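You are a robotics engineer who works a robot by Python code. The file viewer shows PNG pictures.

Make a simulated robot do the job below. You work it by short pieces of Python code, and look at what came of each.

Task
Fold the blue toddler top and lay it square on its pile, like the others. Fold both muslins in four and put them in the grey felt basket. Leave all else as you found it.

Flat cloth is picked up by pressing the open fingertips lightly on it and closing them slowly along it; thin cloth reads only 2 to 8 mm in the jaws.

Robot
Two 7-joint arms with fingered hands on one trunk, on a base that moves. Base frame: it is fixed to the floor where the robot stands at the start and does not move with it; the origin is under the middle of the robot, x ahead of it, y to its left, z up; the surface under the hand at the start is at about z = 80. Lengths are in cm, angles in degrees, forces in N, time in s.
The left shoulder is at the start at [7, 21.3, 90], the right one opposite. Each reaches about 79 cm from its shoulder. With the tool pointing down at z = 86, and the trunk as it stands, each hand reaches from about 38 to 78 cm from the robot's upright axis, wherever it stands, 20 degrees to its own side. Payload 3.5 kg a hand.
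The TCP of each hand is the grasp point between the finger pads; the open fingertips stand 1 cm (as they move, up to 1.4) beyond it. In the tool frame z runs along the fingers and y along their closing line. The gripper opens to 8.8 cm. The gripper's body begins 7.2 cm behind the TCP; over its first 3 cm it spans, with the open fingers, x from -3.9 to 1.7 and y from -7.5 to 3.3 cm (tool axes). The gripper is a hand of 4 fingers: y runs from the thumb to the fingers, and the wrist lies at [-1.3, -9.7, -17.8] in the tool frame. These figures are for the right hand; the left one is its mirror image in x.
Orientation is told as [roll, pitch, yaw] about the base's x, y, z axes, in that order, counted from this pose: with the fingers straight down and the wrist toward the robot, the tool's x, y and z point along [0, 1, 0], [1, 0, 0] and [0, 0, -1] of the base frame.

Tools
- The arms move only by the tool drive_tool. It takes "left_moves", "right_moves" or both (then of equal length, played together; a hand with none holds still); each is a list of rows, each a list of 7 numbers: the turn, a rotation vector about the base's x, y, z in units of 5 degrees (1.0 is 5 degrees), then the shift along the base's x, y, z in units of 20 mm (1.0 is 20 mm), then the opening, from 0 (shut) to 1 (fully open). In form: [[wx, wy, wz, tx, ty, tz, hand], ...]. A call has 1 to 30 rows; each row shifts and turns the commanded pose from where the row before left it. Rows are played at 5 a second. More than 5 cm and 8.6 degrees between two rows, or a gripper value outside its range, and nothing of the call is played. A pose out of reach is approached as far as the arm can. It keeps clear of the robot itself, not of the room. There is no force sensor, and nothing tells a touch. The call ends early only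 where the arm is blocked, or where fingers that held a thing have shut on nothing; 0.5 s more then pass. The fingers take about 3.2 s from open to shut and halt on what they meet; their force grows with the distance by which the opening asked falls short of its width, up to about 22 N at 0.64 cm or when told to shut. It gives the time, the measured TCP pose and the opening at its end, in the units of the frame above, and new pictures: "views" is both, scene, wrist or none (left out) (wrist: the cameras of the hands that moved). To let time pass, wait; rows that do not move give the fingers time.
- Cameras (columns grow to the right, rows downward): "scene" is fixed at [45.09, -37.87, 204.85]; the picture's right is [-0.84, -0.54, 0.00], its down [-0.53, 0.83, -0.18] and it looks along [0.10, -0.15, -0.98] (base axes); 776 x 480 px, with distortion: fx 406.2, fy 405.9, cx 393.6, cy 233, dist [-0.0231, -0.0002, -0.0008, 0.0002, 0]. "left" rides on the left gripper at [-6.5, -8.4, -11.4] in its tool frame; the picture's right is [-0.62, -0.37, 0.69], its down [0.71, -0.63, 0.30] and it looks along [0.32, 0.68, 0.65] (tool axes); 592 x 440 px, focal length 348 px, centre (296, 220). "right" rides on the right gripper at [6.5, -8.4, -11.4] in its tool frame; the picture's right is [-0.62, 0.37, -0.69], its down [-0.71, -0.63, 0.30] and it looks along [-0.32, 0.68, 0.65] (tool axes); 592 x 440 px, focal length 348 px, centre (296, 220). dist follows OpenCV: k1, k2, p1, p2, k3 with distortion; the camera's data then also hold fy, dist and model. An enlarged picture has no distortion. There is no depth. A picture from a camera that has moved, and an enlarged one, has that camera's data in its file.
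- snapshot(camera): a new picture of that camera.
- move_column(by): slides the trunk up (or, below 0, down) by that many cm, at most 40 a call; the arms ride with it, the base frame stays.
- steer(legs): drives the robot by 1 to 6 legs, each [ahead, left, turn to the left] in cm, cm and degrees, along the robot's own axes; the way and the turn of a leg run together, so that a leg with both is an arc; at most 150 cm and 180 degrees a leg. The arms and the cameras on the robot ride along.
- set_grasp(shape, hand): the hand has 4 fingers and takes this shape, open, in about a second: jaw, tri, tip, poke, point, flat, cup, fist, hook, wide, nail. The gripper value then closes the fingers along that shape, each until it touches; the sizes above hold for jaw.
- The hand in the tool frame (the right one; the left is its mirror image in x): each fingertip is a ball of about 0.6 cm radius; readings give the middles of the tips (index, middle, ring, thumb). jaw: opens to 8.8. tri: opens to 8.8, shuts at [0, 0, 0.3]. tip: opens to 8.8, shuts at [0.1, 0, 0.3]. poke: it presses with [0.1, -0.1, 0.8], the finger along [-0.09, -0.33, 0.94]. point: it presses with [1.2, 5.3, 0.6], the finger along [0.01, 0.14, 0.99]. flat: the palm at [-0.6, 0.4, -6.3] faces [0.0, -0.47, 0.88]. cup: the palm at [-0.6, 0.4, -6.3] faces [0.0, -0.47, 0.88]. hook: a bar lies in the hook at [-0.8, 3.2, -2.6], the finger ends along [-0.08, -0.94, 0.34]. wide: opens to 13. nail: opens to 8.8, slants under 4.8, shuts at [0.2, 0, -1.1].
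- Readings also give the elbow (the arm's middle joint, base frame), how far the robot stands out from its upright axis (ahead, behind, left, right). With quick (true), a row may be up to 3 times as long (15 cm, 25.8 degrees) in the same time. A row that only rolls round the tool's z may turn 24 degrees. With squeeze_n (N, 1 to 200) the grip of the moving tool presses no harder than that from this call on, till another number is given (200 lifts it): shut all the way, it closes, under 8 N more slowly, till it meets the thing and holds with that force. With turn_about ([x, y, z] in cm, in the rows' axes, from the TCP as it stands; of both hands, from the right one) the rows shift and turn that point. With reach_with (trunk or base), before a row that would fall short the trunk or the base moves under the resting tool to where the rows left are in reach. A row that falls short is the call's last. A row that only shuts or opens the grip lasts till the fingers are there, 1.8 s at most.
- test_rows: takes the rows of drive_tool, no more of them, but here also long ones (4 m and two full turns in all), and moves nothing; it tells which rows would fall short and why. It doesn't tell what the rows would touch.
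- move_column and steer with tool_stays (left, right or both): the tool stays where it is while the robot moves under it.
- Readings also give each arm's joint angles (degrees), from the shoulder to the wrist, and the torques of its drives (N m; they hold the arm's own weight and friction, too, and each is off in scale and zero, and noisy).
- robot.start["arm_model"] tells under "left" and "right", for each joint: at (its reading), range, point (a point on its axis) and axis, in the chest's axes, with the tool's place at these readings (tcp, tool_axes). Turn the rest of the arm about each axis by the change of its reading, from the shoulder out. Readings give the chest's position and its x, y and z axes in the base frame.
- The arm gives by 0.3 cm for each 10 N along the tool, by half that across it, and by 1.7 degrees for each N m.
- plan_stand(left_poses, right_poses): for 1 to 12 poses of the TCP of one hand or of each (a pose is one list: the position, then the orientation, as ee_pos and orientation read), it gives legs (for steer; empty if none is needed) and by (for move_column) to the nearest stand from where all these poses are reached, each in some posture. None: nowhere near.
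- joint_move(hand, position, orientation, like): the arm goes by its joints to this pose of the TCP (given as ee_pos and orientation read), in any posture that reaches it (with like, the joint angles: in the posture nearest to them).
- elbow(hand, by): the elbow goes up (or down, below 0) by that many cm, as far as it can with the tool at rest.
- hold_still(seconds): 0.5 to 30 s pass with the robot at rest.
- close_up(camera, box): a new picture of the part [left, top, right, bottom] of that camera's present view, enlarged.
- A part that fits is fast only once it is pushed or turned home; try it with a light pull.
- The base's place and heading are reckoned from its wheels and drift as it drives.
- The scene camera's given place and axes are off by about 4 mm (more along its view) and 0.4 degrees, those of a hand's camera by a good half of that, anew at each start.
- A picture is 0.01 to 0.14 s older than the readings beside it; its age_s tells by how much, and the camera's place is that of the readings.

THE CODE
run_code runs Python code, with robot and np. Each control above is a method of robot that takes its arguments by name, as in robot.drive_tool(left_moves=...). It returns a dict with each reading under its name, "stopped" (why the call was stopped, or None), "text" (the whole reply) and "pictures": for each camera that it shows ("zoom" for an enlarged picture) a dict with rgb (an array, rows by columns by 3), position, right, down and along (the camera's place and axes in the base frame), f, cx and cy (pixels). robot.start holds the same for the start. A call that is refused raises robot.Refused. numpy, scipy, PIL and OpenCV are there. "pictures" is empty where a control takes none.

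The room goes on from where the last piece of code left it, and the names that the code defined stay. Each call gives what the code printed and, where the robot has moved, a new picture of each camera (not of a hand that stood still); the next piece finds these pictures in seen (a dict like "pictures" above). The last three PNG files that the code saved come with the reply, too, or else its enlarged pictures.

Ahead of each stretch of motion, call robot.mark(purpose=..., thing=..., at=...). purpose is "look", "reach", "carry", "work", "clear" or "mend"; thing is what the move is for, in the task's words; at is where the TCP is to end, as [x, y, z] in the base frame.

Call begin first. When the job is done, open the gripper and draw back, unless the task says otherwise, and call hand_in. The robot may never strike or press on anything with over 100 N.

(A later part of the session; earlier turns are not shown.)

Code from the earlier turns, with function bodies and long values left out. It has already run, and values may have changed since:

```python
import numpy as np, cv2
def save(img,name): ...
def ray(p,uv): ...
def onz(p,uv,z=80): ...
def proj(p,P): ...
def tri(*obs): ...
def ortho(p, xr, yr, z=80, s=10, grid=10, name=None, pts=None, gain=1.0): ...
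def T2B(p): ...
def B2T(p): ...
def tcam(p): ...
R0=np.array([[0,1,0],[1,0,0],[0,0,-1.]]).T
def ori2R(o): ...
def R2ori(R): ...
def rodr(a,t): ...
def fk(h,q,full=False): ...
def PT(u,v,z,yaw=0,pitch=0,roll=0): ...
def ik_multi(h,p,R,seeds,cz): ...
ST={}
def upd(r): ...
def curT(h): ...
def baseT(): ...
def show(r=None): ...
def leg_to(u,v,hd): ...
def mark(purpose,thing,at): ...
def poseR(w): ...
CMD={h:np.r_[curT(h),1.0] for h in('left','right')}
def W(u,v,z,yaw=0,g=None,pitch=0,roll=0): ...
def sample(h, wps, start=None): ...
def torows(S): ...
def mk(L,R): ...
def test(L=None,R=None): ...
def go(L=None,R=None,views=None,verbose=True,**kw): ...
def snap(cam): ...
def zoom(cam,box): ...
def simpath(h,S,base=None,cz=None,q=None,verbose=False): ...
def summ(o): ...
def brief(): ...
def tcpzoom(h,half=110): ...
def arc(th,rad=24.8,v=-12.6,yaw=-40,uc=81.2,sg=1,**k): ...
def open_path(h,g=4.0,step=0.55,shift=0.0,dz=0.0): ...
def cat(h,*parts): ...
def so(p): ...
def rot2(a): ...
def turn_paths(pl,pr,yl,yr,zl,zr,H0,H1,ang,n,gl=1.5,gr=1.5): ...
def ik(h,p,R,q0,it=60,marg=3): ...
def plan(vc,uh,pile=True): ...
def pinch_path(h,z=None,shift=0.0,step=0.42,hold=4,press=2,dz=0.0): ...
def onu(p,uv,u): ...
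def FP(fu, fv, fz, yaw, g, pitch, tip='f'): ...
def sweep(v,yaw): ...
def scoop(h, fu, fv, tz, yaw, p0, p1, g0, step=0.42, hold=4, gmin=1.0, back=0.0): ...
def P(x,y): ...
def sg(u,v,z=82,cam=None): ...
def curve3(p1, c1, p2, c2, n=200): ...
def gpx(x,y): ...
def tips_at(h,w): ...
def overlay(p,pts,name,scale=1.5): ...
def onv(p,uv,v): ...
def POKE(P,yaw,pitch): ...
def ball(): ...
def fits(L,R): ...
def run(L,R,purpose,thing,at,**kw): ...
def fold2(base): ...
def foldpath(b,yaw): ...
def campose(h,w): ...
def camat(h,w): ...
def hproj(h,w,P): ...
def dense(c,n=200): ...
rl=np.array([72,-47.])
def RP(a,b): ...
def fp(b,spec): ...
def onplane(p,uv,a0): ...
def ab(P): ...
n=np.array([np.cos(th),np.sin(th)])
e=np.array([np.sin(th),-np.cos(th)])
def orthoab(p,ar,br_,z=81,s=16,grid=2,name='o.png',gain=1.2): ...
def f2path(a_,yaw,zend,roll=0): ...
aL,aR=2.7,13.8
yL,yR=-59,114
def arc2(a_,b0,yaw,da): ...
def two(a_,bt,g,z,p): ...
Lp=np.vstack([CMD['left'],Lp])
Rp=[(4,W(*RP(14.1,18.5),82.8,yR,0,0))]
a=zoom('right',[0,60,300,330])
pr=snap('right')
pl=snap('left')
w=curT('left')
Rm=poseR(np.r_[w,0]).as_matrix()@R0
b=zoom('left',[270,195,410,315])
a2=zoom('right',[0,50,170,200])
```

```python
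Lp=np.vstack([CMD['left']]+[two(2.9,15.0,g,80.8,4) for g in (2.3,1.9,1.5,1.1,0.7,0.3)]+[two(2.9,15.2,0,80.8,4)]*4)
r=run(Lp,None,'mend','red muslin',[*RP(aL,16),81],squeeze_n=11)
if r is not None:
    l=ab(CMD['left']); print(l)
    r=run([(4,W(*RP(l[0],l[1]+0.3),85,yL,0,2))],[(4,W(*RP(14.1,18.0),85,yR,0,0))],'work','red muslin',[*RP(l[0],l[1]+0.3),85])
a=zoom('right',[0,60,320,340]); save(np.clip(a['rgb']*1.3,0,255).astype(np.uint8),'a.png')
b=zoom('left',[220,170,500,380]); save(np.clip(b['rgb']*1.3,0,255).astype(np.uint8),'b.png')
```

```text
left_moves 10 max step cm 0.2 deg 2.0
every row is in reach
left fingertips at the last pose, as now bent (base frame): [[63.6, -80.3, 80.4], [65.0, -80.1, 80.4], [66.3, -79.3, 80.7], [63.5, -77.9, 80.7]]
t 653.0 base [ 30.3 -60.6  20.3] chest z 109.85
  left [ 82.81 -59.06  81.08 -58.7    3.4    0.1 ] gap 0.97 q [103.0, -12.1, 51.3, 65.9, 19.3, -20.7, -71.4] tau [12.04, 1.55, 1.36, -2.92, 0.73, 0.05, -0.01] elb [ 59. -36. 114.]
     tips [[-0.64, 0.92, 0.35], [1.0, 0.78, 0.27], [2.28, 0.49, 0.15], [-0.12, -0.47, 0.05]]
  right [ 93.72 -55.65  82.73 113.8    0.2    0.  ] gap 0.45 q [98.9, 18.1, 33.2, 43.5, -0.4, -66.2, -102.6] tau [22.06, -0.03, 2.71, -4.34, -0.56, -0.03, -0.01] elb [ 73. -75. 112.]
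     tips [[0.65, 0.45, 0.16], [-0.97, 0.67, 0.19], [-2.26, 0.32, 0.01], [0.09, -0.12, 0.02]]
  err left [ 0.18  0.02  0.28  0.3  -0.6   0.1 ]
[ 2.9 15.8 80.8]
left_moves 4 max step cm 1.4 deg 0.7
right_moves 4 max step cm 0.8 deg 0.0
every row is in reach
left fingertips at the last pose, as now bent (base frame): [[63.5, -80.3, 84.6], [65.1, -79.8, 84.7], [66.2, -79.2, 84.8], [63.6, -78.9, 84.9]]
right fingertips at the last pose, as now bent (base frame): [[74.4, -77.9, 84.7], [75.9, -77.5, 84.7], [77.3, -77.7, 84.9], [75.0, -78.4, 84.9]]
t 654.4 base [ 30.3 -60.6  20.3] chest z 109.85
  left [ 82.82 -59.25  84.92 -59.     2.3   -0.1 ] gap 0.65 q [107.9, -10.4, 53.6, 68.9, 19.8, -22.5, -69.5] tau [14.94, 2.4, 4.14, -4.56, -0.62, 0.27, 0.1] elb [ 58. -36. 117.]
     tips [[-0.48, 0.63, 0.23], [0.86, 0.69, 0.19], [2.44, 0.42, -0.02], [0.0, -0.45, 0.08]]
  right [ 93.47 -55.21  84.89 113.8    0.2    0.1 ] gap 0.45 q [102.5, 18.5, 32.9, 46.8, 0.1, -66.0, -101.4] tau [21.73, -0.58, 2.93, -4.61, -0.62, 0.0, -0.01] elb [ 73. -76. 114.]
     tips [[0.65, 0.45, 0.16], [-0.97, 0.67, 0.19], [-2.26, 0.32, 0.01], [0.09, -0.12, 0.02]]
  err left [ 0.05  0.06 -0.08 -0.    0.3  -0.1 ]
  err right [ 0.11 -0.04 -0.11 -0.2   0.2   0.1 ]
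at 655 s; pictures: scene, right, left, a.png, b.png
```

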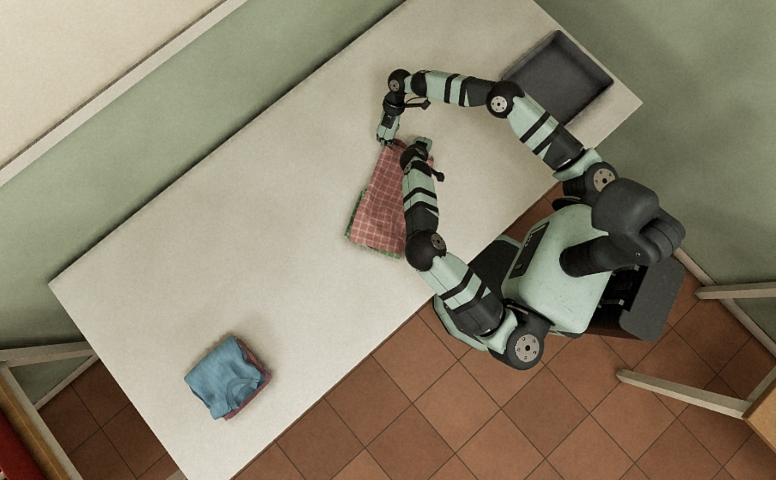

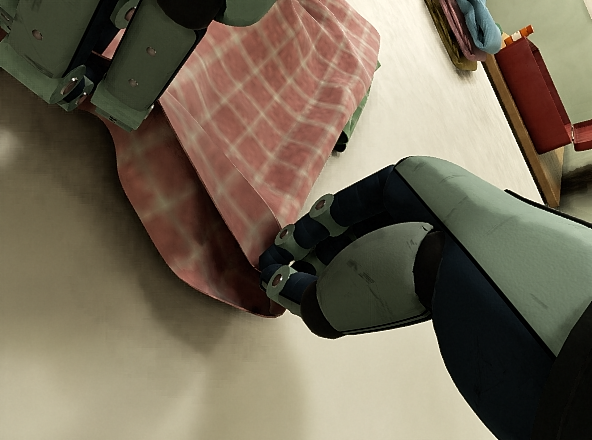

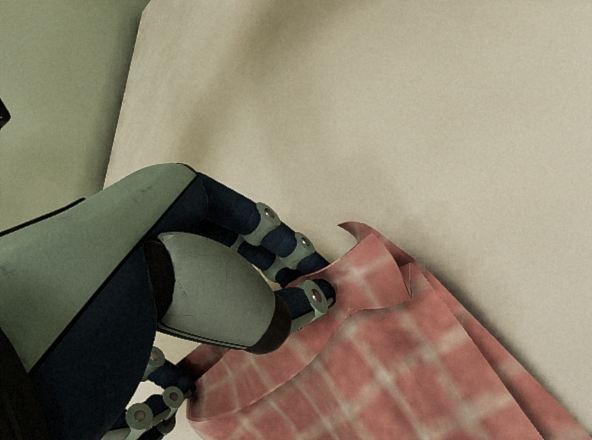

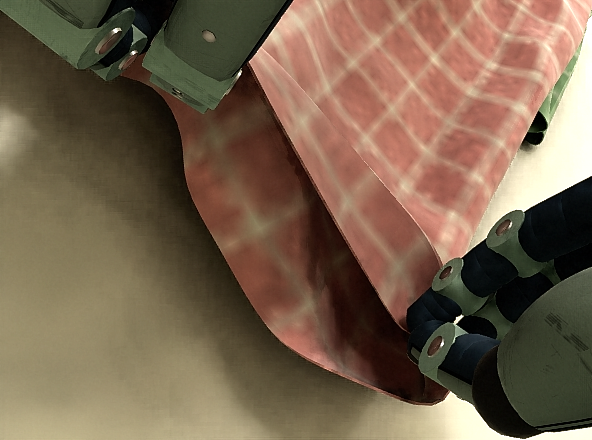

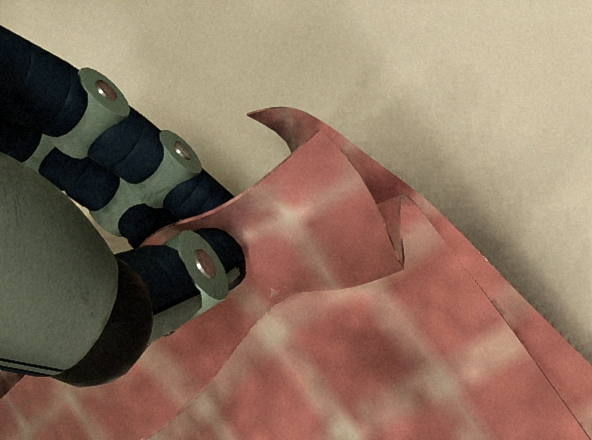

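```python
Lf=[(4,W(*RP(3.1,11.5),90,yL,0,0)),(4,W(*RP(3.4,3.5),93,yL,0,0)),(4,W(*RP(3.7,-4.5),91.3,yL,0,-3)),(5,W(*RP(3.9,-10.3),86.8,yL,0,-5))]
Rf=[(4,W(*RP(14.2,13),91,yR,0,0)),(4,W(*RP(14.4,3.5),94,yR,0,0)),(4,W(*RP(14.6,-5.5),92,yR,0,0)),(5,W(*RP(14.8,-12),87,yR,0,0))]
r=run(Lf,Rf,'work','red muslin',[*RP(14.8,-12),87])
c=zoom('scene',[330,165,440,275]); save(np.clip(c['rgb']*1.2,0,255).astype(np.uint8),'c.png')
orthoab(so(c),(-8,26),(-24,10),z=82.5,s=22)
```

```text
left_moves 17 max step cm 2.3 deg 1.0
right_moves 17 max step cm 2.7 deg 0.0
every row is in reach
left fingertips at the last pose, as now bent (base frame): [[57.6, -54.3, 86.5], [58.9, -54.1, 86.6], [60.2, -53.4, 86.7], [57.7, -53.1, 86.7]]
right fingertips at the last pose, as now bent (base frame): [[67.1, -48.8, 86.7], [68.6, -48.4, 86.7], [70.0, -48.6, 86.9], [67.7, -49.3, 86.9]]
t 659.2 base [ 30.3 -60.6  20.3] chest z 109.78
  left [ 70.09 -36.08  86.7  -59.    -5.1   -0.  ] gap 0.55 q [120.7, 39.9, 41.7, 110.9, 13.4, -18.6, -92.4] tau [12.97, -1.34, 5.18, -2.7, -0.74, 0.24, 0.14] elb [ 44. -14. 120.]
     tips [[-0.6, 0.57, 0.34], [0.86, 0.69, 0.19], [2.38, 0.3, -0.04], [0.01, -0.52, 0.1]]
  right [ 78.58 -29.17  86.88 113.8    0.1   -0.1 ] gap 0.45 q [103.5, -11.3, 42.7, 46.0, 5.2, -49.6, -79.5] tau [21.11, 1.06, 2.83, -4.65, -0.69, 0.07, 0.02] elb [ 68. -61. 114.]
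     tips [[0.65, 0.45, 0.16], [-0.97, 0.67, 0.19], [-2.26, 0.32, 0.01], [0.09, -0.12, 0.02]]
  err left [ 0.06  0.08 -0.1   0.   -0.1  -0.  ]
  err right [ 0.07 -0.08 -0.12 -0.2   0.1  -0.1 ]
at 659 s; pictures: scene, right, left, c.png, o.png
```

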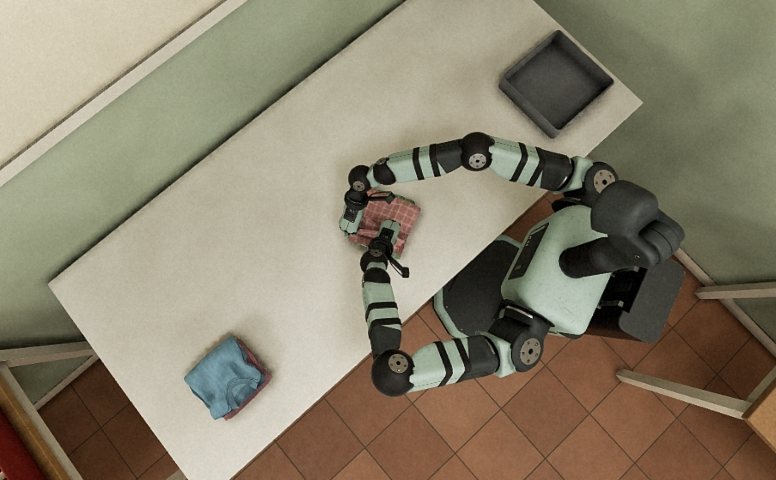

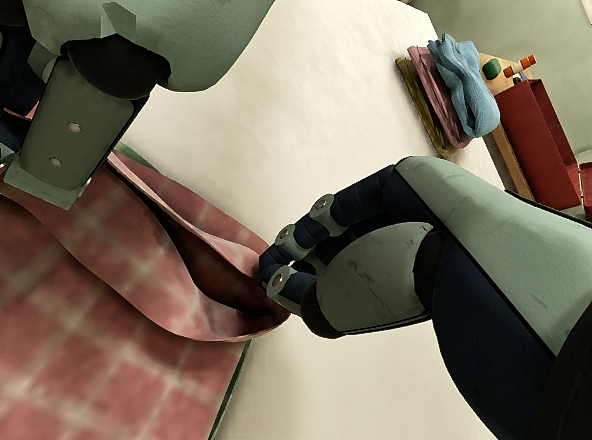

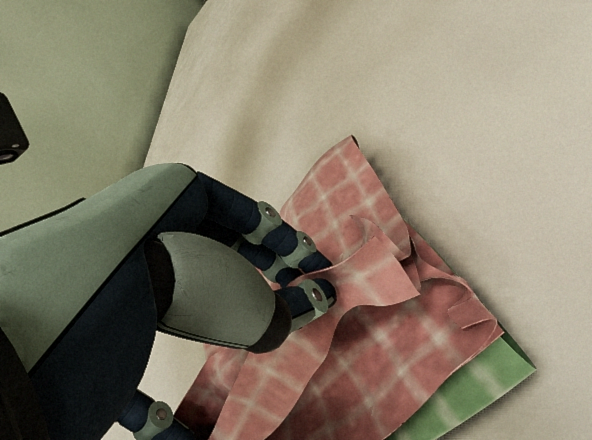

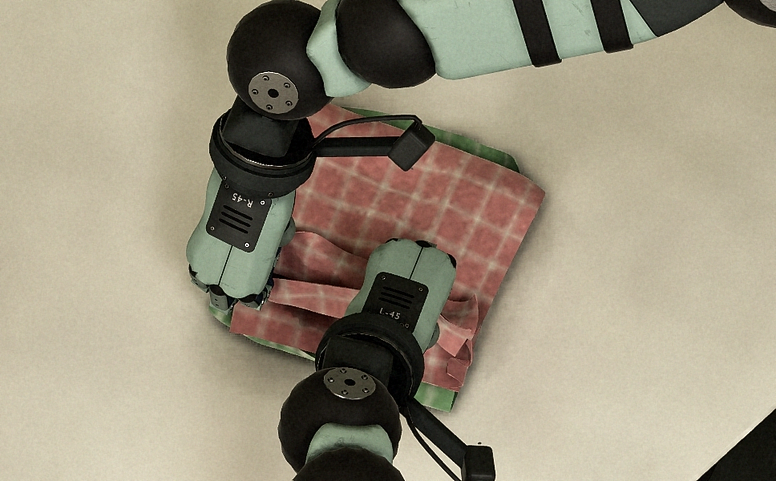

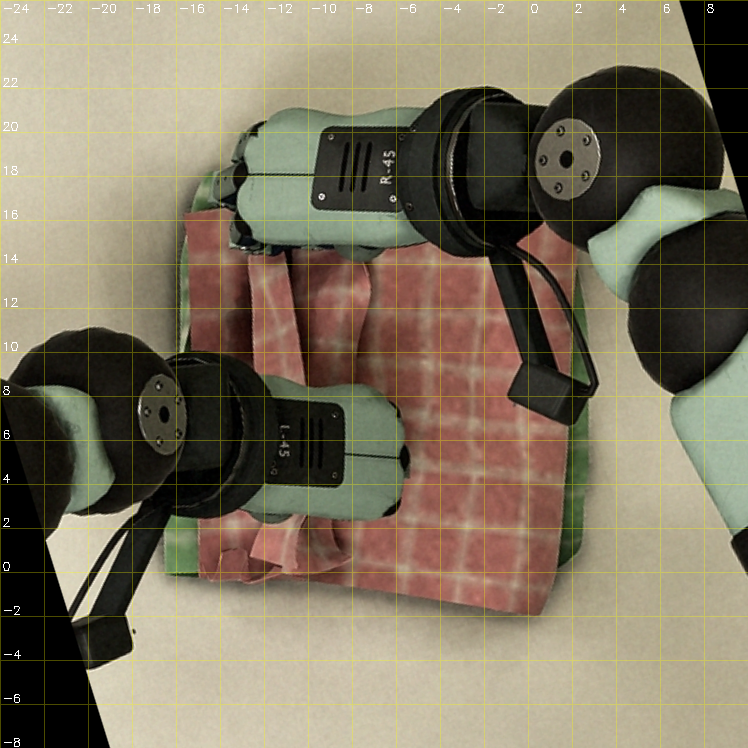

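```python
for pR in (35,28,20):
    Lf=[(9,W(*RP(3.9,-11.8),85.3,yL,0,-45))]
    Rf=[(9,W(*RP(14.8,-13.3),85.0,yR,0,pR))]
    print(pR); test(Lf,Rf)
```

```text
35
left_moves 9 max step cm 0.4 deg 6.6
right_moves 9 max step cm 0.4 deg 5.8
right hand would fall short: row 5, 6, 7, 8 (row 5: joint 2 at its end (1 is at the shoulder); short by 0.4 cm and 5.0 degrees; no clear posture reaches the last pose from here; it does with the base 7.1 cm ahead and 7.1 to the left; it does with the tool turned by [23.0, -14.0, 12.0] degrees about the base axes; with reach_with the robot looks for a place from which the rows are in reach)
left fingertips at the last pose, as now bent (base frame): [[57.1, -52.9, 85.4], [58.5, -52.5, 85.6], [59.8, -51.7, 85.4], [57.4, -51.9, 84.8]]
right fingertips at the last pose, as now bent (base frame): [[66.8, -47.7, 84.4], [68.3, -47.3, 84.3], [69.7, -47.3, 84.7], [67.4, -48.0, 85.0]]
28
left_moves 9 max step cm 0.4 deg 6.6
right_moves 9 max step cm 0.4 deg 4.6
right hand would fall short: row 5, 6, 7 (row 5: joint 2 at its end (1 is at the shoulder); short by 0.4 cm and 4.0 degrees; no clear posture reaches the last pose from here; it does with the base 7.1 cm ahead and 7.1 to the left; it does with the tool turned by [24.0, -15.0, 10.0] degrees about the base axes; with reach_with the robot looks for a place from which the rows are in reach)
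left fingertips at the last pose, as now bent (base frame): [[57.1, -52.9, 85.4], [58.5, -52.5, 85.6], [59.8, -51.7, 85.4], [57.4, -51.9, 84.8]]
right fingertips at the last pose, as now bent (base frame): [[66.8, -47.7, 84.5], [68.3, -47.3, 84.4], [69.7, -47.3, 84.8], [67.4, -48.0, 84.9]]
20
left_moves 9 max step cm 0.4 deg 6.6
right_moves 9 max step cm 0.4 deg 3.3
right hand would fall short: row 6, 7 (row 6: joint 2 at its end (1 is at the shoulder); short by 0.4 cm and 3.0 degrees; no clear posture reaches the last pose from here; it does with the base 7.1 cm ahead and 7.1 to the left; it does with the tool turned by [24.0, -17.0, 7.0] degrees about the base axes; with reach_with the robot looks for a place from which the rows are in reach)
left fingertips at the last pose, as now bent (base frame): [[57.1, -52.9, 85.4], [58.5, -52.5, 85.6], [59.8, -51.7, 85.4], [57.4, -51.9, 84.8]]
right fingertips at the last pose, as now bent (base frame): [[66.8, -47.6, 84.5], [68.3, -47.2, 84.5], [69.7, -47.3, 84.8], [67.4, -48.0, 84.9]]
at 659 s; pictures: scene
```

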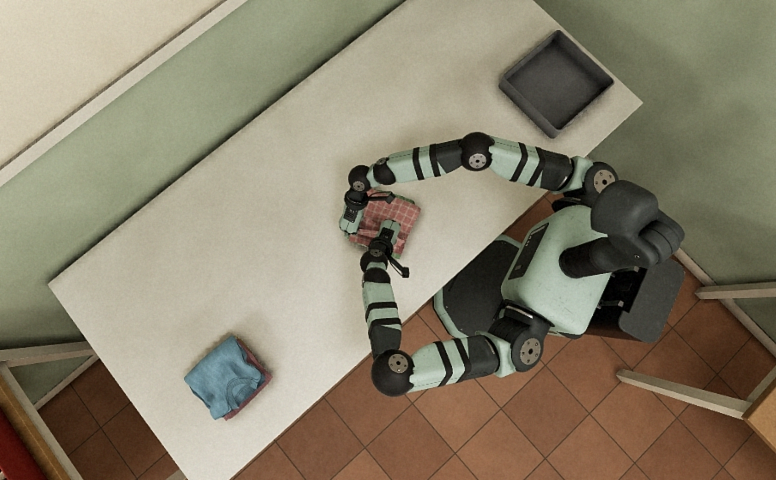

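```python
Lf=[(9,W(*RP(3.9,-12.0),85.3,yL,0,-45))]
Rf=[(9,W(*RP(14.7,-13.6),85.0,yR-2,0,6))]
r=run(Lf,Rf,'work','red muslin',[*RP(14.7,-13.6),85])
c=zoom('scene',[330,165,440,275])
orthoab(so(c),(-8,26),(-24,10),z=82.5,s=22)
```

```text
left_moves 9 max step cm 0.4 deg 6.6
right_moves 9 max step cm 0.4 deg 1.0
every row is in reach
left fingertips at the last pose, as now bent (base frame): [[57.1, -52.7, 85.4], [58.4, -52.3, 85.6], [59.7, -51.5, 85.4], [57.3, -51.7, 84.8]]
right fingertips at the last pose, as now bent (base frame): [[66.6, -47.3, 84.6], [68.1, -46.9, 84.6], [69.5, -47.1, 84.9], [67.2, -47.8, 84.9]]
t 661.3 base [ 30.3 -60.6  20.3] chest z 109.79
  left [ 69.24 -34.57  85.18 -59.2  -44.9    0.1 ] gap 0.53 q [91.5, 56.9, 45.9, 101.6, -27.0, -35.6, -105.1] tau [11.17, 0.15, 5.21, -0.8, -1.09, 0.06, 0.18] elb [ 38. -10. 108.]
     tips [[-0.6, 0.57, 0.34], [0.86, 0.69, 0.19], [2.38, 0.3, -0.04], [0.01, -0.52, 0.1]]
  right [ 77.62 -27.81  84.93 112.1    5.8   -0.1 ] gap 0.45 q [101.2, -18.5, 38.7, 38.9, 8.6, -51.1, -77.0] tau [20.85, 1.9, 2.46, -4.43, -0.61, 0.13, -0.02] elb [ 66. -58. 113.]
     tips [[0.65, 0.45, 0.16], [-0.97, 0.67, 0.19], [-2.26, 0.32, 0.01], [0.09, -0.12, 0.02]]
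  err left [ 0.08  0.13 -0.12 -0.2   0.1   0.1 ]
  err right [ 0.02 -0.04 -0.07  0.1  -0.2  -0.1 ]
at 661 s; pictures: scene, right, left, o.png
```

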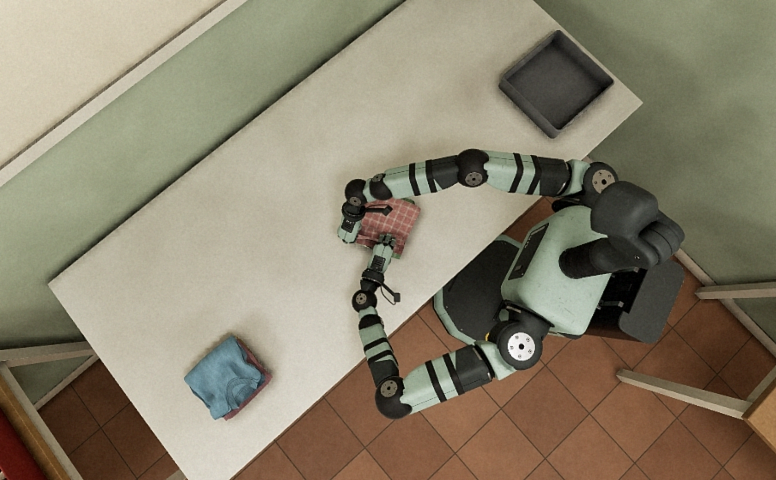

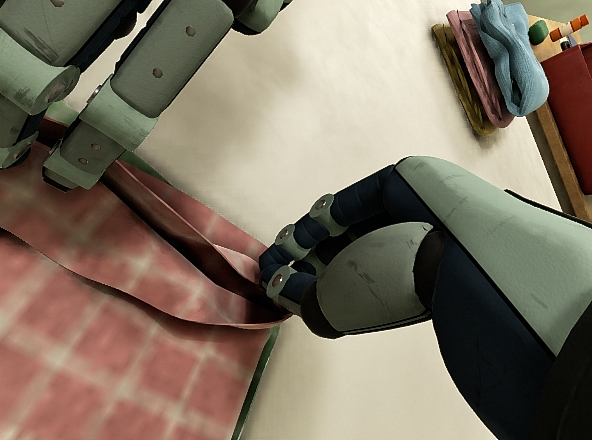

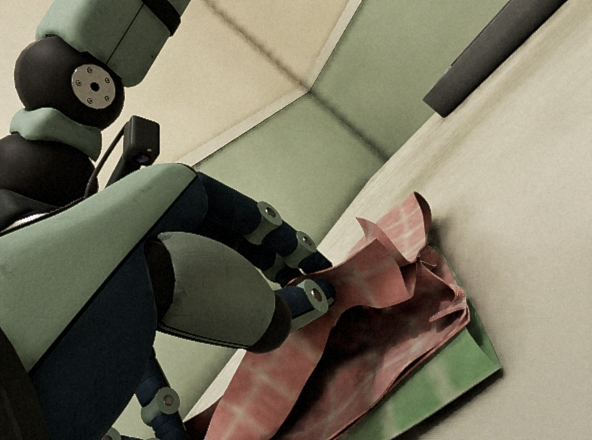

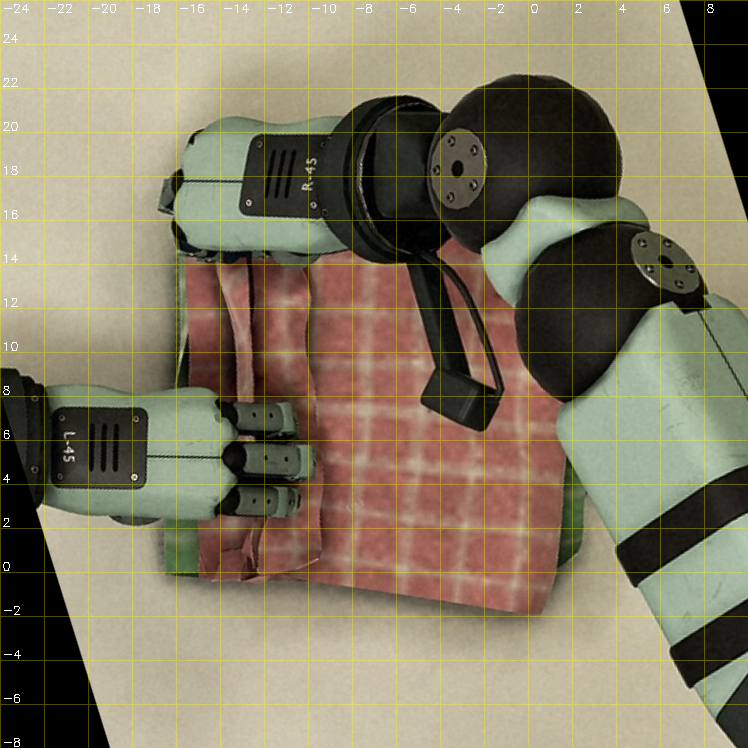

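```python
def open_y(h,g,frac,nst=5):
    w0=CMD[h].copy(); Rm=poseR(w0).as_matrix()@R0; out=[w0]
    for k in range(1,nst+1):
        w=w0.copy(); gg=g*k/nst; w[:3]+=Rm[:,1]*frac*gg/2; w[6]=gg/8.8; out.append(w)
    out+= [out[-1]]*2
    return np.array(out)
Lr=cat('left',lambda: open_y('left',2.6,0.8),[(5,W(*RP(3.7,-17),87,yL,3,-42)),(7,W(*RP(2,-22),95,yL+12,4.5,-25))])
Rr=cat('right',lambda: open_y('right',2.6,0.8),[(5,W(*RP(14.9,-17),86.8,yR-6,3,-4)),(7,W(*RP(20,-13),95,yR-30,4.5,-12))])
r=run(Lr,Rr,'clear','red muslin',[*RP(20,-13),95])
c=zoom('scene',[330,165,440,275]); save(np.clip(c['rgb']*1.2,0,255).astype(np.uint8),'c.png')
orthoab(so(c),(-8,26),(-24,10),z=82.5,s=22)
```

```text
left_moves 19 max step cm 1.9 deg 4.2
right_moves 19 max step cm 2.1 deg 5.0
every row is in reach
left fingertips at the last pose, as now bent (base frame): [[52.7, -43.7, 94.9], [54.0, -43.1, 95.0], [55.1, -42.0, 95.0], [52.7, -42.5, 94.6]]
right fingertips at the last pose, as now bent (base frame): [[72.2, -46.1, 94.8], [73.6, -46.5, 94.9], [74.8, -47.4, 95.0], [72.4, -46.9, 94.9]]
t 665.5 base [ 30.3 -60.6  20.3] chest z 109.76
  left [ 62.45 -26.97  94.87 -46.7  -24.9   -0.3 ] gap 4.38 q [137.9, 84.0, 40.8, 123.5, 26.7, -27.1, -102.0] tau [7.05, -5.68, 5.66, -1.82, -1.04, 0.04, 0.06] elb [ 24.  -9. 112.]
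     tips [[-0.51, 2.81, 0.43], [0.93, 2.8, 0.43], [2.27, 2.89, 0.0], [0.02, -2.91, 0.3]]
  right [ 82.43 -25.6   94.94  84.   -11.9    0.1 ] gap 4.38 q [110.8, -4.6, 52.7, 56.9, 11.2, -25.0, -60.1] tau [20.58, 2.27, 3.67, -4.43, -1.0, 0.28, -0.04] elb [ 69. -64. 118.]
     tips [[0.58, 2.8, 0.27], [-1.06, 2.75, 0.24], [-2.28, 2.94, -0.02], [-0.01, -2.86, 0.35]]
  err left [ 0.07  0.14 -0.13  0.3   0.1  -0.3 ]
  err right [-0.02 -0.04 -0.06  0.    0.1   0.1 ]
at 666 s; pictures: scene, right, left, c.png, o.png
```

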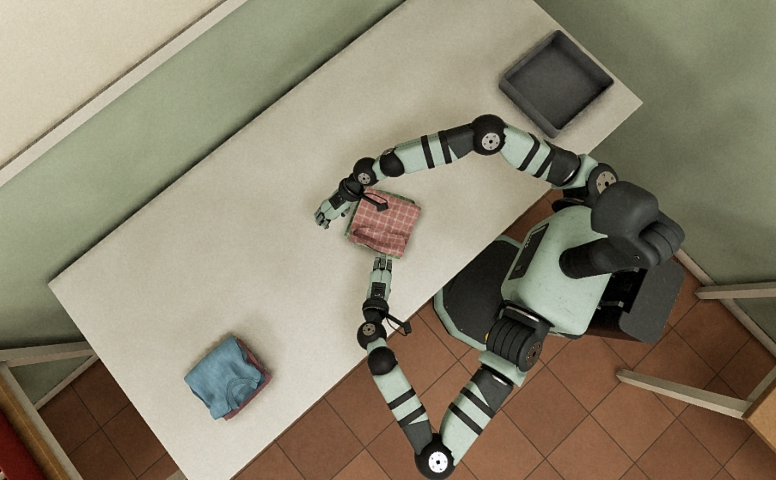

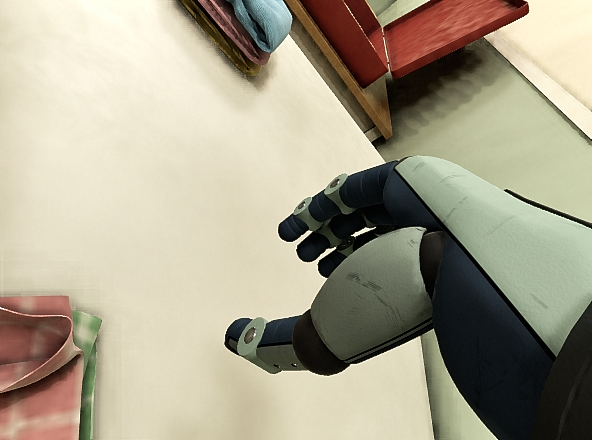

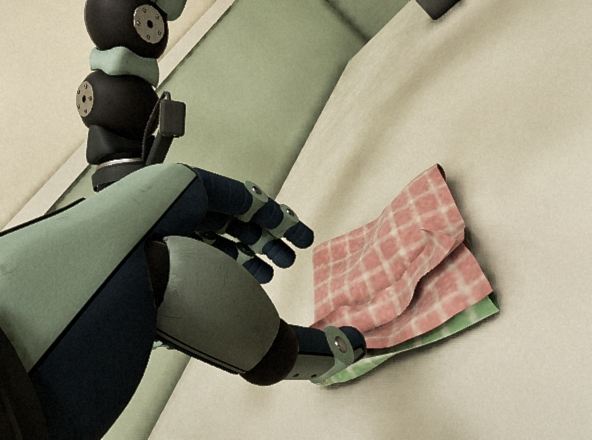

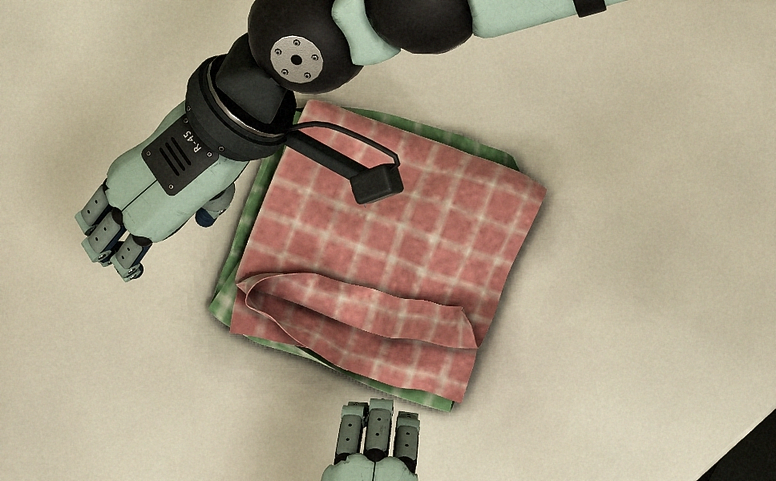

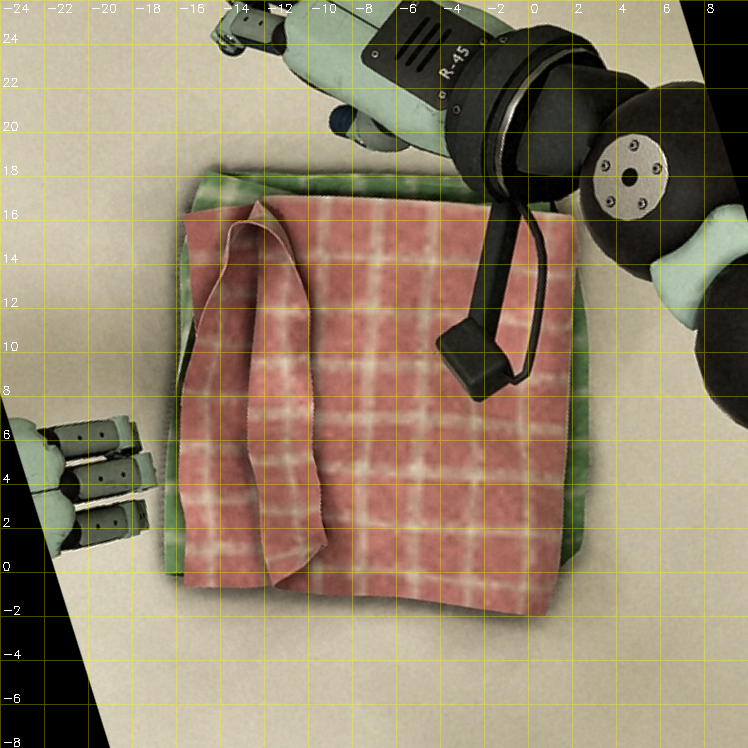

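```python
b=zoom('left',[300,160,520,390]); save(np.clip(b['rgb']*1.3,0,255).astype(np.uint8),'b.png')
a=zoom('right',[0,280,160,440]); save(np.clip(a['rgb']*1.3,0,255).astype(np.uint8),'a.png')
c=zoom('scene',[355,215,410,262]); save(np.clip(c['rgb']*1.3,0,255).astype(np.uint8),'c.png')
print(b['rgb'].shape,a['rgb'].shape,c['rgb'].shape)
```

```text
(440, 592, 3) (440, 592, 3) (481, 776, 3)
at 666 s; pictures: b.png, a.png, c.png
```

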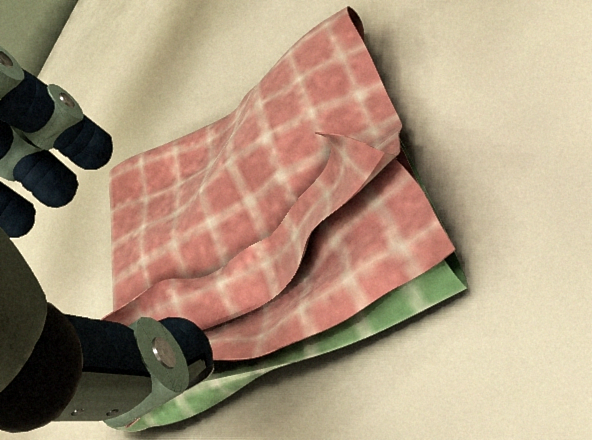

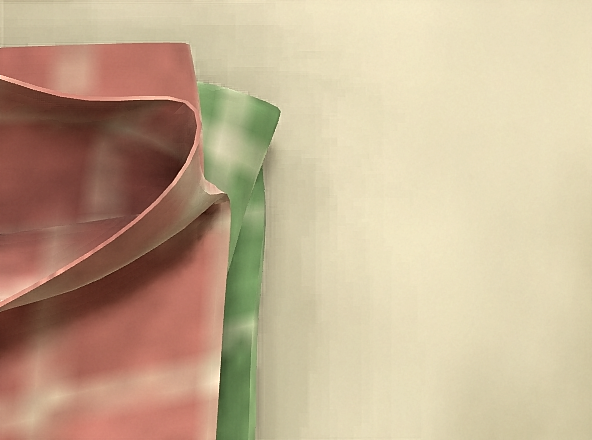

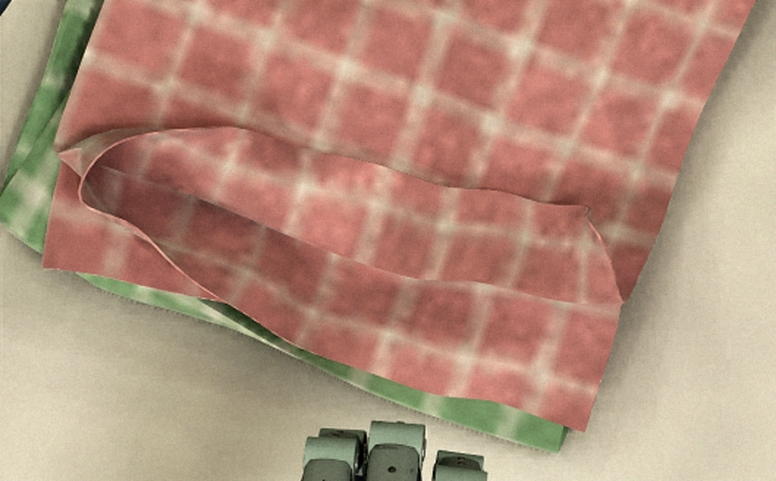

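```python
cs=so(c)
def T3(o1,o2):
    P,er=tri(o1,o2); return ab(P).tolist(),er
print('tip',T3((cs,(588,208)),(b,(316,132))))
print('fold near end',T3((cs,(623,303)),(b,(401,150))))
print("Q'",T3((cs,(585,431)),(b,(455,251))))
print('green corner',T3((cs,(560,451)),(b,(467,289))))
print('far fold tip',T3((cs,(57,153)),(a,(228,195))))
print('far left corner',T3((cs,(43,268)),(a,(189,43))))
h2=dense([(316,132),(331,140),(328,165),(300,195),(272,232),(245,245),(215,274),(160,282),(125,305),(103,320)],150)
for uv in ((540,204),(450,186),(380,165),(300,146),(240,127),(180,129)):
    best=min((T3((cs,uv),(b,tuple(q))) for q in h2),key=lambda x:x[1][0]); print('hem',uv,best)
h3=dense([(0,303),(70,266),(140,215),(180,170),(196,130),(186,103),(140,97),(60,96),(0,76)],150)
for uv in ((180,129),(130,137),(95,160),(80,190),(95,212),(140,235),(200,285)):
    best=min((T3((cs,uv),(a,tuple(q))) for q in h3),key=lambda x:x[1][0]); print('hemfar',uv,best)
```

```text
tip ([1.3, -9.7, 84.9], [0.21, 0.21])
fold near end ([-0.7, -11.7, 83.3], [0.05, 0.05])
Q' ([-0.5, -15.6, 81.7], [0.15, 0.15])
green corner ([0.0, -16.3, 80.6], [0.16, 0.16])
far fold tip ([16.5, -12.7, 84.5], [0.09, 0.09])
far left corner ([16.0, -15.9, 83.5], [0.07, 0.07])
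hem (540, 204) ([2.6, -9.6, 82.9], [0.0, 0.0])
hem (450, 186) ([5.3, -9.7, 82.2], [0.02, 0.02])
hem (380, 165) ([7.6, -9.7, 81.8], [0.0, 0.0])
hem (300, 146) ([10.1, -9.8, 81.7], [0.01, 0.01])
hem (240, 127) ([11.9, -9.9, 82.6], [0.01, 0.01])
hem (180, 129) ([13.4, -10.8, 84.0], [0.01, 0.01])
hemfar (180, 129) ([13.1, -11.1, 86.2], [0.0, 0.0])
hemfar (130, 137) ([14.1, -12.1, 88.1], [0.0, 0.0])
hemfar (95, 160) ([15.1, -12.7, 85.8], [0.1, 0.1])
hemfar (80, 190) ([16.0, -13.1, 81.8], [0.0, 0.0])
hemfar (95, 212) ([16.1, -12.9, 76.8], [0.0, 0.0])
hemfar (140, 235) ([13.4, -14.3, 85.1], [0.01, 0.01])
hemfar (200, 285) ([12.1, -14.9, 84.4], [0.74, 0.74])
at 666 s; pictures: none, as the robot has not moved
```

```python
import cv2
def patch(p,ar,br_,z,s=12):
    A=np.arange(ar[1],ar[0],-1/s); B=np.arange(br_[0],br_[1],1/s); BB,AA=np.meshgrid(B,A)
    P=np.stack([rl[0]+AA*n[0]+BB*e[0],rl[1]+AA*n[1]+BB*e[1],np.full_like(AA,z)],-1).reshape(-1,3)
    uv=np.array(proj(p,P)); uv=uv.reshape(-1,2) if uv.shape[-1]==2 else uv.T
    im=cv2.remap(np.ascontiguousarray(p['rgb']),uv[:,0].reshape(AA.shape).astype(np.float32),uv[:,1].reshape(AA.shape).astype(np.float32),cv2.INTER_LINEAR).astype(float)
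    g=im[...,1]/(im[...,0]+1); g=cv2.GaussianBlur(g,(0,0),1); return g-g.mean()
def hmatch(p1,p2,ar,br_,zs=np.arange(80.5,86,0.1)):
    sc=[]
    for z_ in zs:
        x,y=patch(p1,ar,br_,z_),patch(p2,ar,br_,z_); sc.append((x*y).sum()/np.sqrt((x*x).sum()*(y*y).sum()))
    sc=np.array(sc); pk=[i for i in range(1,len(sc)-1) if sc[i]>sc[i-1] and sc[i]>sc[i+1]]
    return [(round(zs[i],1),round(sc[i],2)) for i in sorted(pk,key=lambda i:-sc[i])[:3]]
c2=zoom('scene',[340,180,425,265]); cs2=so(c2)
for ar in ((0,3),(3,6),(6,9),(9,12)):
    print(ar,'beside',hmatch(cs2,b,ar,(-8.8,-6)),'flap',hmatch(cs2,b,ar,(-12,-10)),'inner',hmatch(cs2,b,ar,(-15.3,-13.3)),'mid',hmatch(cs2,b,ar,(-5,-2)))
```

```text
(0, 3) beside [(np.float64(84.5), np.float64(0.36)), (np.float64(81.2), np.float64(0.34)), (np.float64(82.7), np.float64(0.09))] flap [(np.float64(82.3), np.float64(0.29)), (np.float64(84.8), np.float64(0.19)), (np.float64(83.2), np.float64(0.09))] inner [(np.float64(81.9), np.float64(0.79)), (np.float64(84.1), np.float64(0.48)), (np.float64(82.9), np.float64(0.32))] mid [(np.float64(83.0), np.float64(0.37)), (np.float64(85.3), np.float64(0.3)), (np.float64(84.1), np.float64(0.21))]
(3, 6) beside [(np.float64(82.3), np.float64(0.52)), (np.float64(83.6), np.float64(0.27)), (np.float64(85.0), np.float64(0.2))] flap [(np.float64(85.3), np.float64(0.54)), (np.float64(82.2), np.float64(0.45)), (np.float64(84.1), np.float64(-0.27))] inner [(np.float64(82.0), np.float64(0.76)), (np.float64(85.4), np.float64(0.58)), (np.float64(82.9), np.float64(0.34))] mid [(np.float64(84.7), np.float64(0.28)), (np.float64(83.3), np.float64(0.25)), (np.float64(83.9), np.float64(0.24))]
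(6, 9) beside [(np.float64(85.7), np.float64(0.7)), (np.float64(82.3), np.float64(0.66)), (np.float64(83.6), np.float64(0.19))] flap [(np.float64(81.6), np.float64(0.67)), (np.float64(85.8), np.float64(0.59)), (np.float64(80.7), np.float64(0.22))] inner [(np.float64(81.8), np.float64(0.69)), (np.float64(84.8), np.float64(-0.01)), (np.float64(84.1), np.float64(-0.05))] mid [(np.float64(85.4), np.float64(0.38)), (np.float64(81.4), np.float64(0.18)), (np.float64(83.6), np.float64(0.14))]
(9, 12) beside [(np.float64(82.5), np.float64(0.58)), (np.float64(85.6), np.float64(0.38)), (np.float64(84.5), np.float64(0.17))] flap [(np.float64(82.5), np.float64(0.5)), (np.float64(85.0), np.float64(-0.35)), (np.float64(84.5), np.float64(-0.41))] inner [(np.float64(81.4), np.float64(0.59)), (np.float64(84.7), np.float64(0.26)), (np.float64(85.6), np.float64(0.11))] mid [(np.float64(84.7), np.float64(0.54)), (np.float64(82.0), np.float64(0.36))]
at 666 s; pictures: 1050_zoom.png
```

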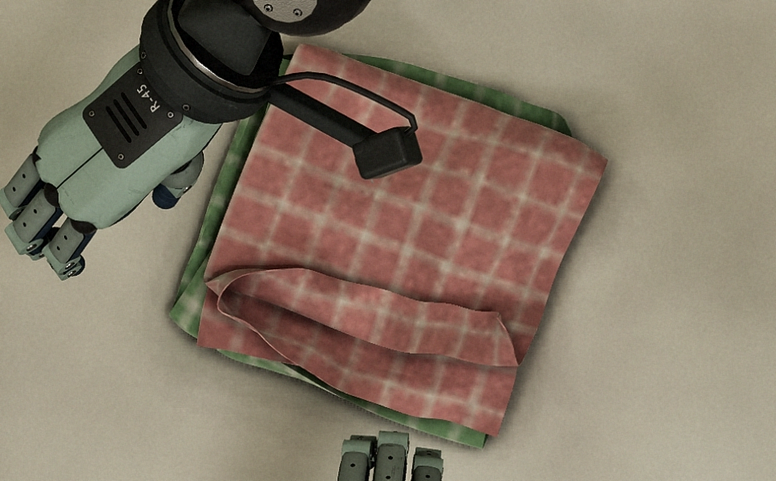

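```python
def FPab(a_,b_,z_,yaw,g,p):
    w=W(0,0,0,yaw,g,p); Rm=poseR(w).as_matrix()@R0
    w[:3]=np.r_[RP(a_,b_),z_]-Rm@np.array([0,(g+1.25)/2,0.3]); return w
Ls=[(7,FPab(2.2,-7.5,87.5,yL,5.5,5)),(4,FPab(2.2,-6.8,83.4,yL,5.5,12)),(4,FPab(2.4,-10.5,83.0,yL,5.5,12)),(5,FPab(3.2,-14.6,82.8,yL,5.5,12))]
r=run(Ls,None,'work','red muslin',Ls[-1][1][:3])
c=zoom('scene',[340,190,425,265]); save(np.clip(c['rgb']*1.3,0,255).astype(np.uint8),'c.png')
b=zoom('left',[180,120,520,400]); save(np.clip(b['rgb']*1.3,0,255).astype(np.uint8),'b.png')
```

```text
left_moves 20 max step cm 2.6 deg 6.3
every row is in reach
left fingertips at the last pose, as now bent (base frame): [[55.4, -49.2, 82.7], [56.7, -48.8, 82.7], [58.1, -48.6, 83.1], [54.4, -43.7, 84.1]]
t 669.9 base [ 30.3 -60.6  20.3] chest z 109.71
  left [ 65.59 -29.92  83.68 -59.    12.1    0.1 ] gap 5.45 q [124.9, 38.7, 37.4, 112.8, 28.1, -18.0, -96.0] tau [12.01, -1.28, 4.4, -3.17, -0.41, 0.2, 0.1] elb [ 43. -15. 122.]
     tips [[-0.49, 3.27, 0.44], [0.95, 3.28, 0.31], [2.29, 3.4, 0.0], [0.05, -3.35, 0.29]]
  right [ 82.44 -25.63  94.93  84.1  -11.9    0.  ] gap 4.4 q [111.0, -4.6, 52.8, 57.1, 11.3, -24.9, -60.1] tau [20.98, 2.2, 3.7, -4.06, -0.91, 0.28, 0.01] elb [ 69. -64. 119.]
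     tips [[0.58, 2.8, 0.27], [-1.06, 2.75, 0.24], [-2.28, 2.94, -0.02], [-0.01, -2.86, 0.35]]
  err left [ 0.04  0.14 -0.12  0.    0.1   0.1 ]
at 670 s; pictures: scene, left, c.png, b.png
```

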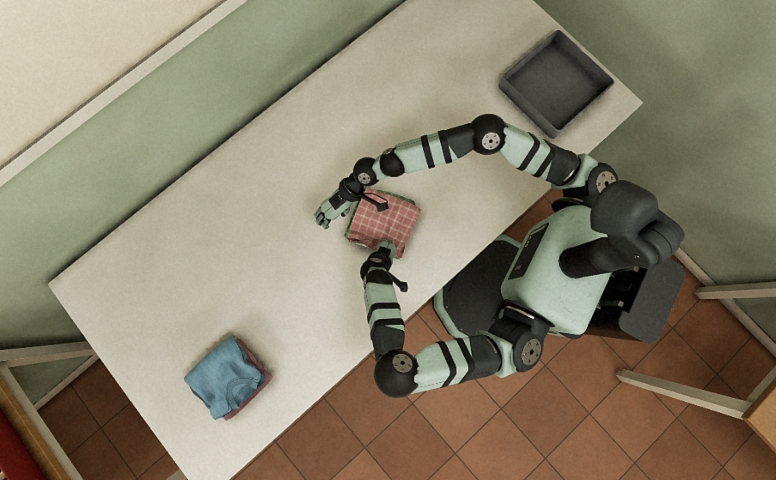

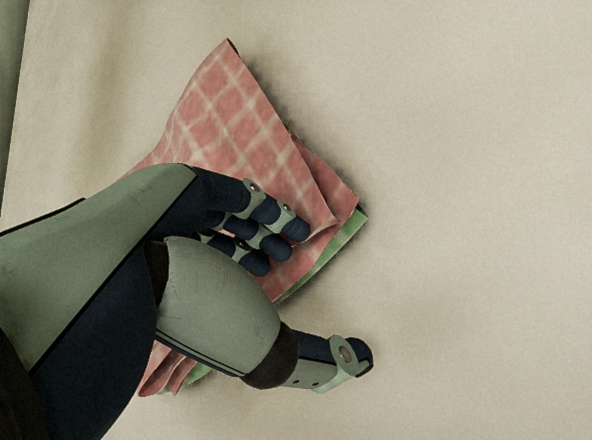

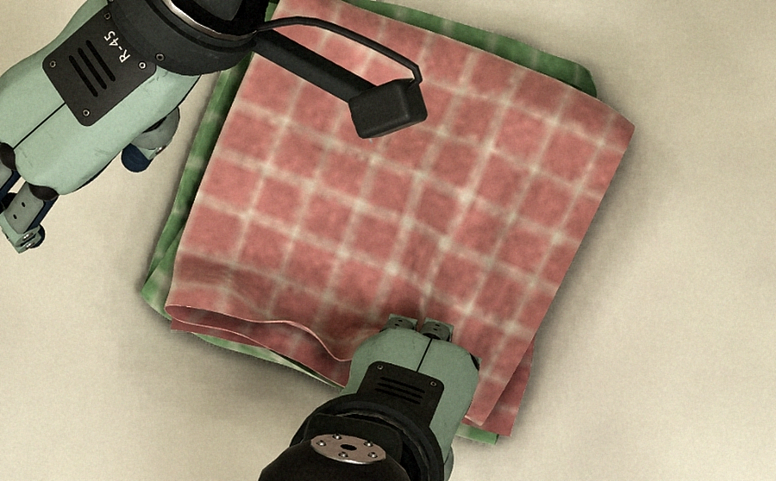

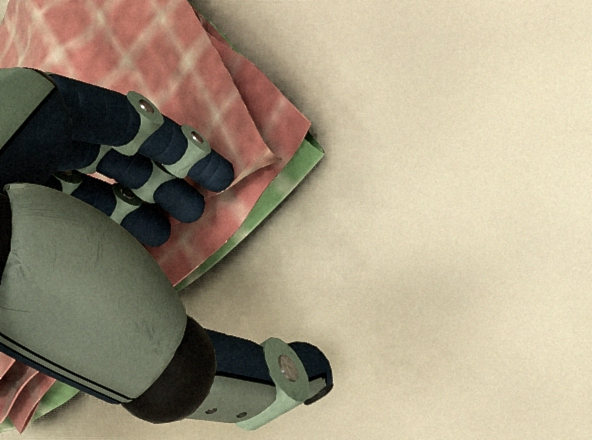

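```python
Ls=[(5,FPab(7.5,-14.9,82.9,yL,5.5,12)),(4,FPab(10.5,-16.3,83.0,yL,5.5,12)),(7,FPab(13,-17,91,yL+35,6,8))]
Rs=[(14,W(*RP(20,1),92,62,7,0))]
r=run(Ls,Rs,'work','red muslin',Ls[1][1][:3])
c=zoom('scene',[330,165,440,275]); save(np.clip(c['rgb']*1.2,0,255).astype(np.uint8),'c.png')
orthoab(so(c),(-8,26),(-24,10),z=82,s=22)
p=snap('scene')
for nm,uv,z_ in (('leg1',(622,375),0),('leg2',(698,292),0),('wallfoot',(590,165),0),('wallfoot2',(776,345),0),('seat',(745,418),45),('seat',(745,418),75),('seat2',(776,370),75)): print(nm,np.round(onz(so(p),uv,z_)))
```

```text
left_moves 16 max step cm 1.7 deg 7.5
right_moves 16 max step cm 1.5 deg 2.7
every row is in reach
left fingertips at the last pose, as now bent (base frame): [[64.2, -44.9, 90.8], [65.2, -43.8, 90.9], [66.1, -42.8, 91.2], [59.5, -40.3, 91.9]]
right fingertips at the last pose, as now bent (base frame): [[77.8, -57.9, 91.6], [78.9, -59.0, 91.6], [79.9, -59.9, 91.9], [74.3, -62.5, 91.6]]
t 673.5 base [ 30.3 -60.6  20.3] chest z 109.74
  left [ 71.25 -24.2   91.68 -24.     8.     0.  ] gap 6.0 q [131.3, 43.8, 43.6, 105.3, 38.0, -15.5, -69.8] tau [12.55, -2.81, 5.22, -3.98, -0.35, 0.38, 0.05] elb [ 40. -14. 123.]
     tips [[-0.5, 3.54, 0.33], [0.97, 3.61, 0.38], [2.28, 3.63, 0.02], [-0.06, -3.64, 0.35]]
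  right [ 89.7  -37.64  91.93  61.8    0.1    0.  ] gap 7.05 q [115.2, 4.8, 47.7, 65.8, 25.4, -20.0, -51.6] tau [20.58, 0.97, 3.58, -4.31, -0.69, 0.29, 0.0] elb [ 70. -69. 121.]
     tips [[0.46, 4.04, 0.38], [-0.84, 4.1, 0.31], [-2.37, 3.97, 0.01], [0.07, -4.22, 0.32]]
  err left [ 0.11  0.09 -0.12 -0.   -0.    0.  ]
  err right [ 0.04 -0.08 -0.07 -0.2   0.1   0.  ]
leg1 [-44. -83.   0.]
leg2 [ -43. -142.    0.]
wallfoot [  40. -150.    0.]
wallfoot2 [ -88. -152.   -0.]
seat [-66. -93.  45.]
seat [-43. -80.  75.]
seat2 [-41. -98.  75.]
at 674 s; pictures: scene, right, left, c.png, o.png
```

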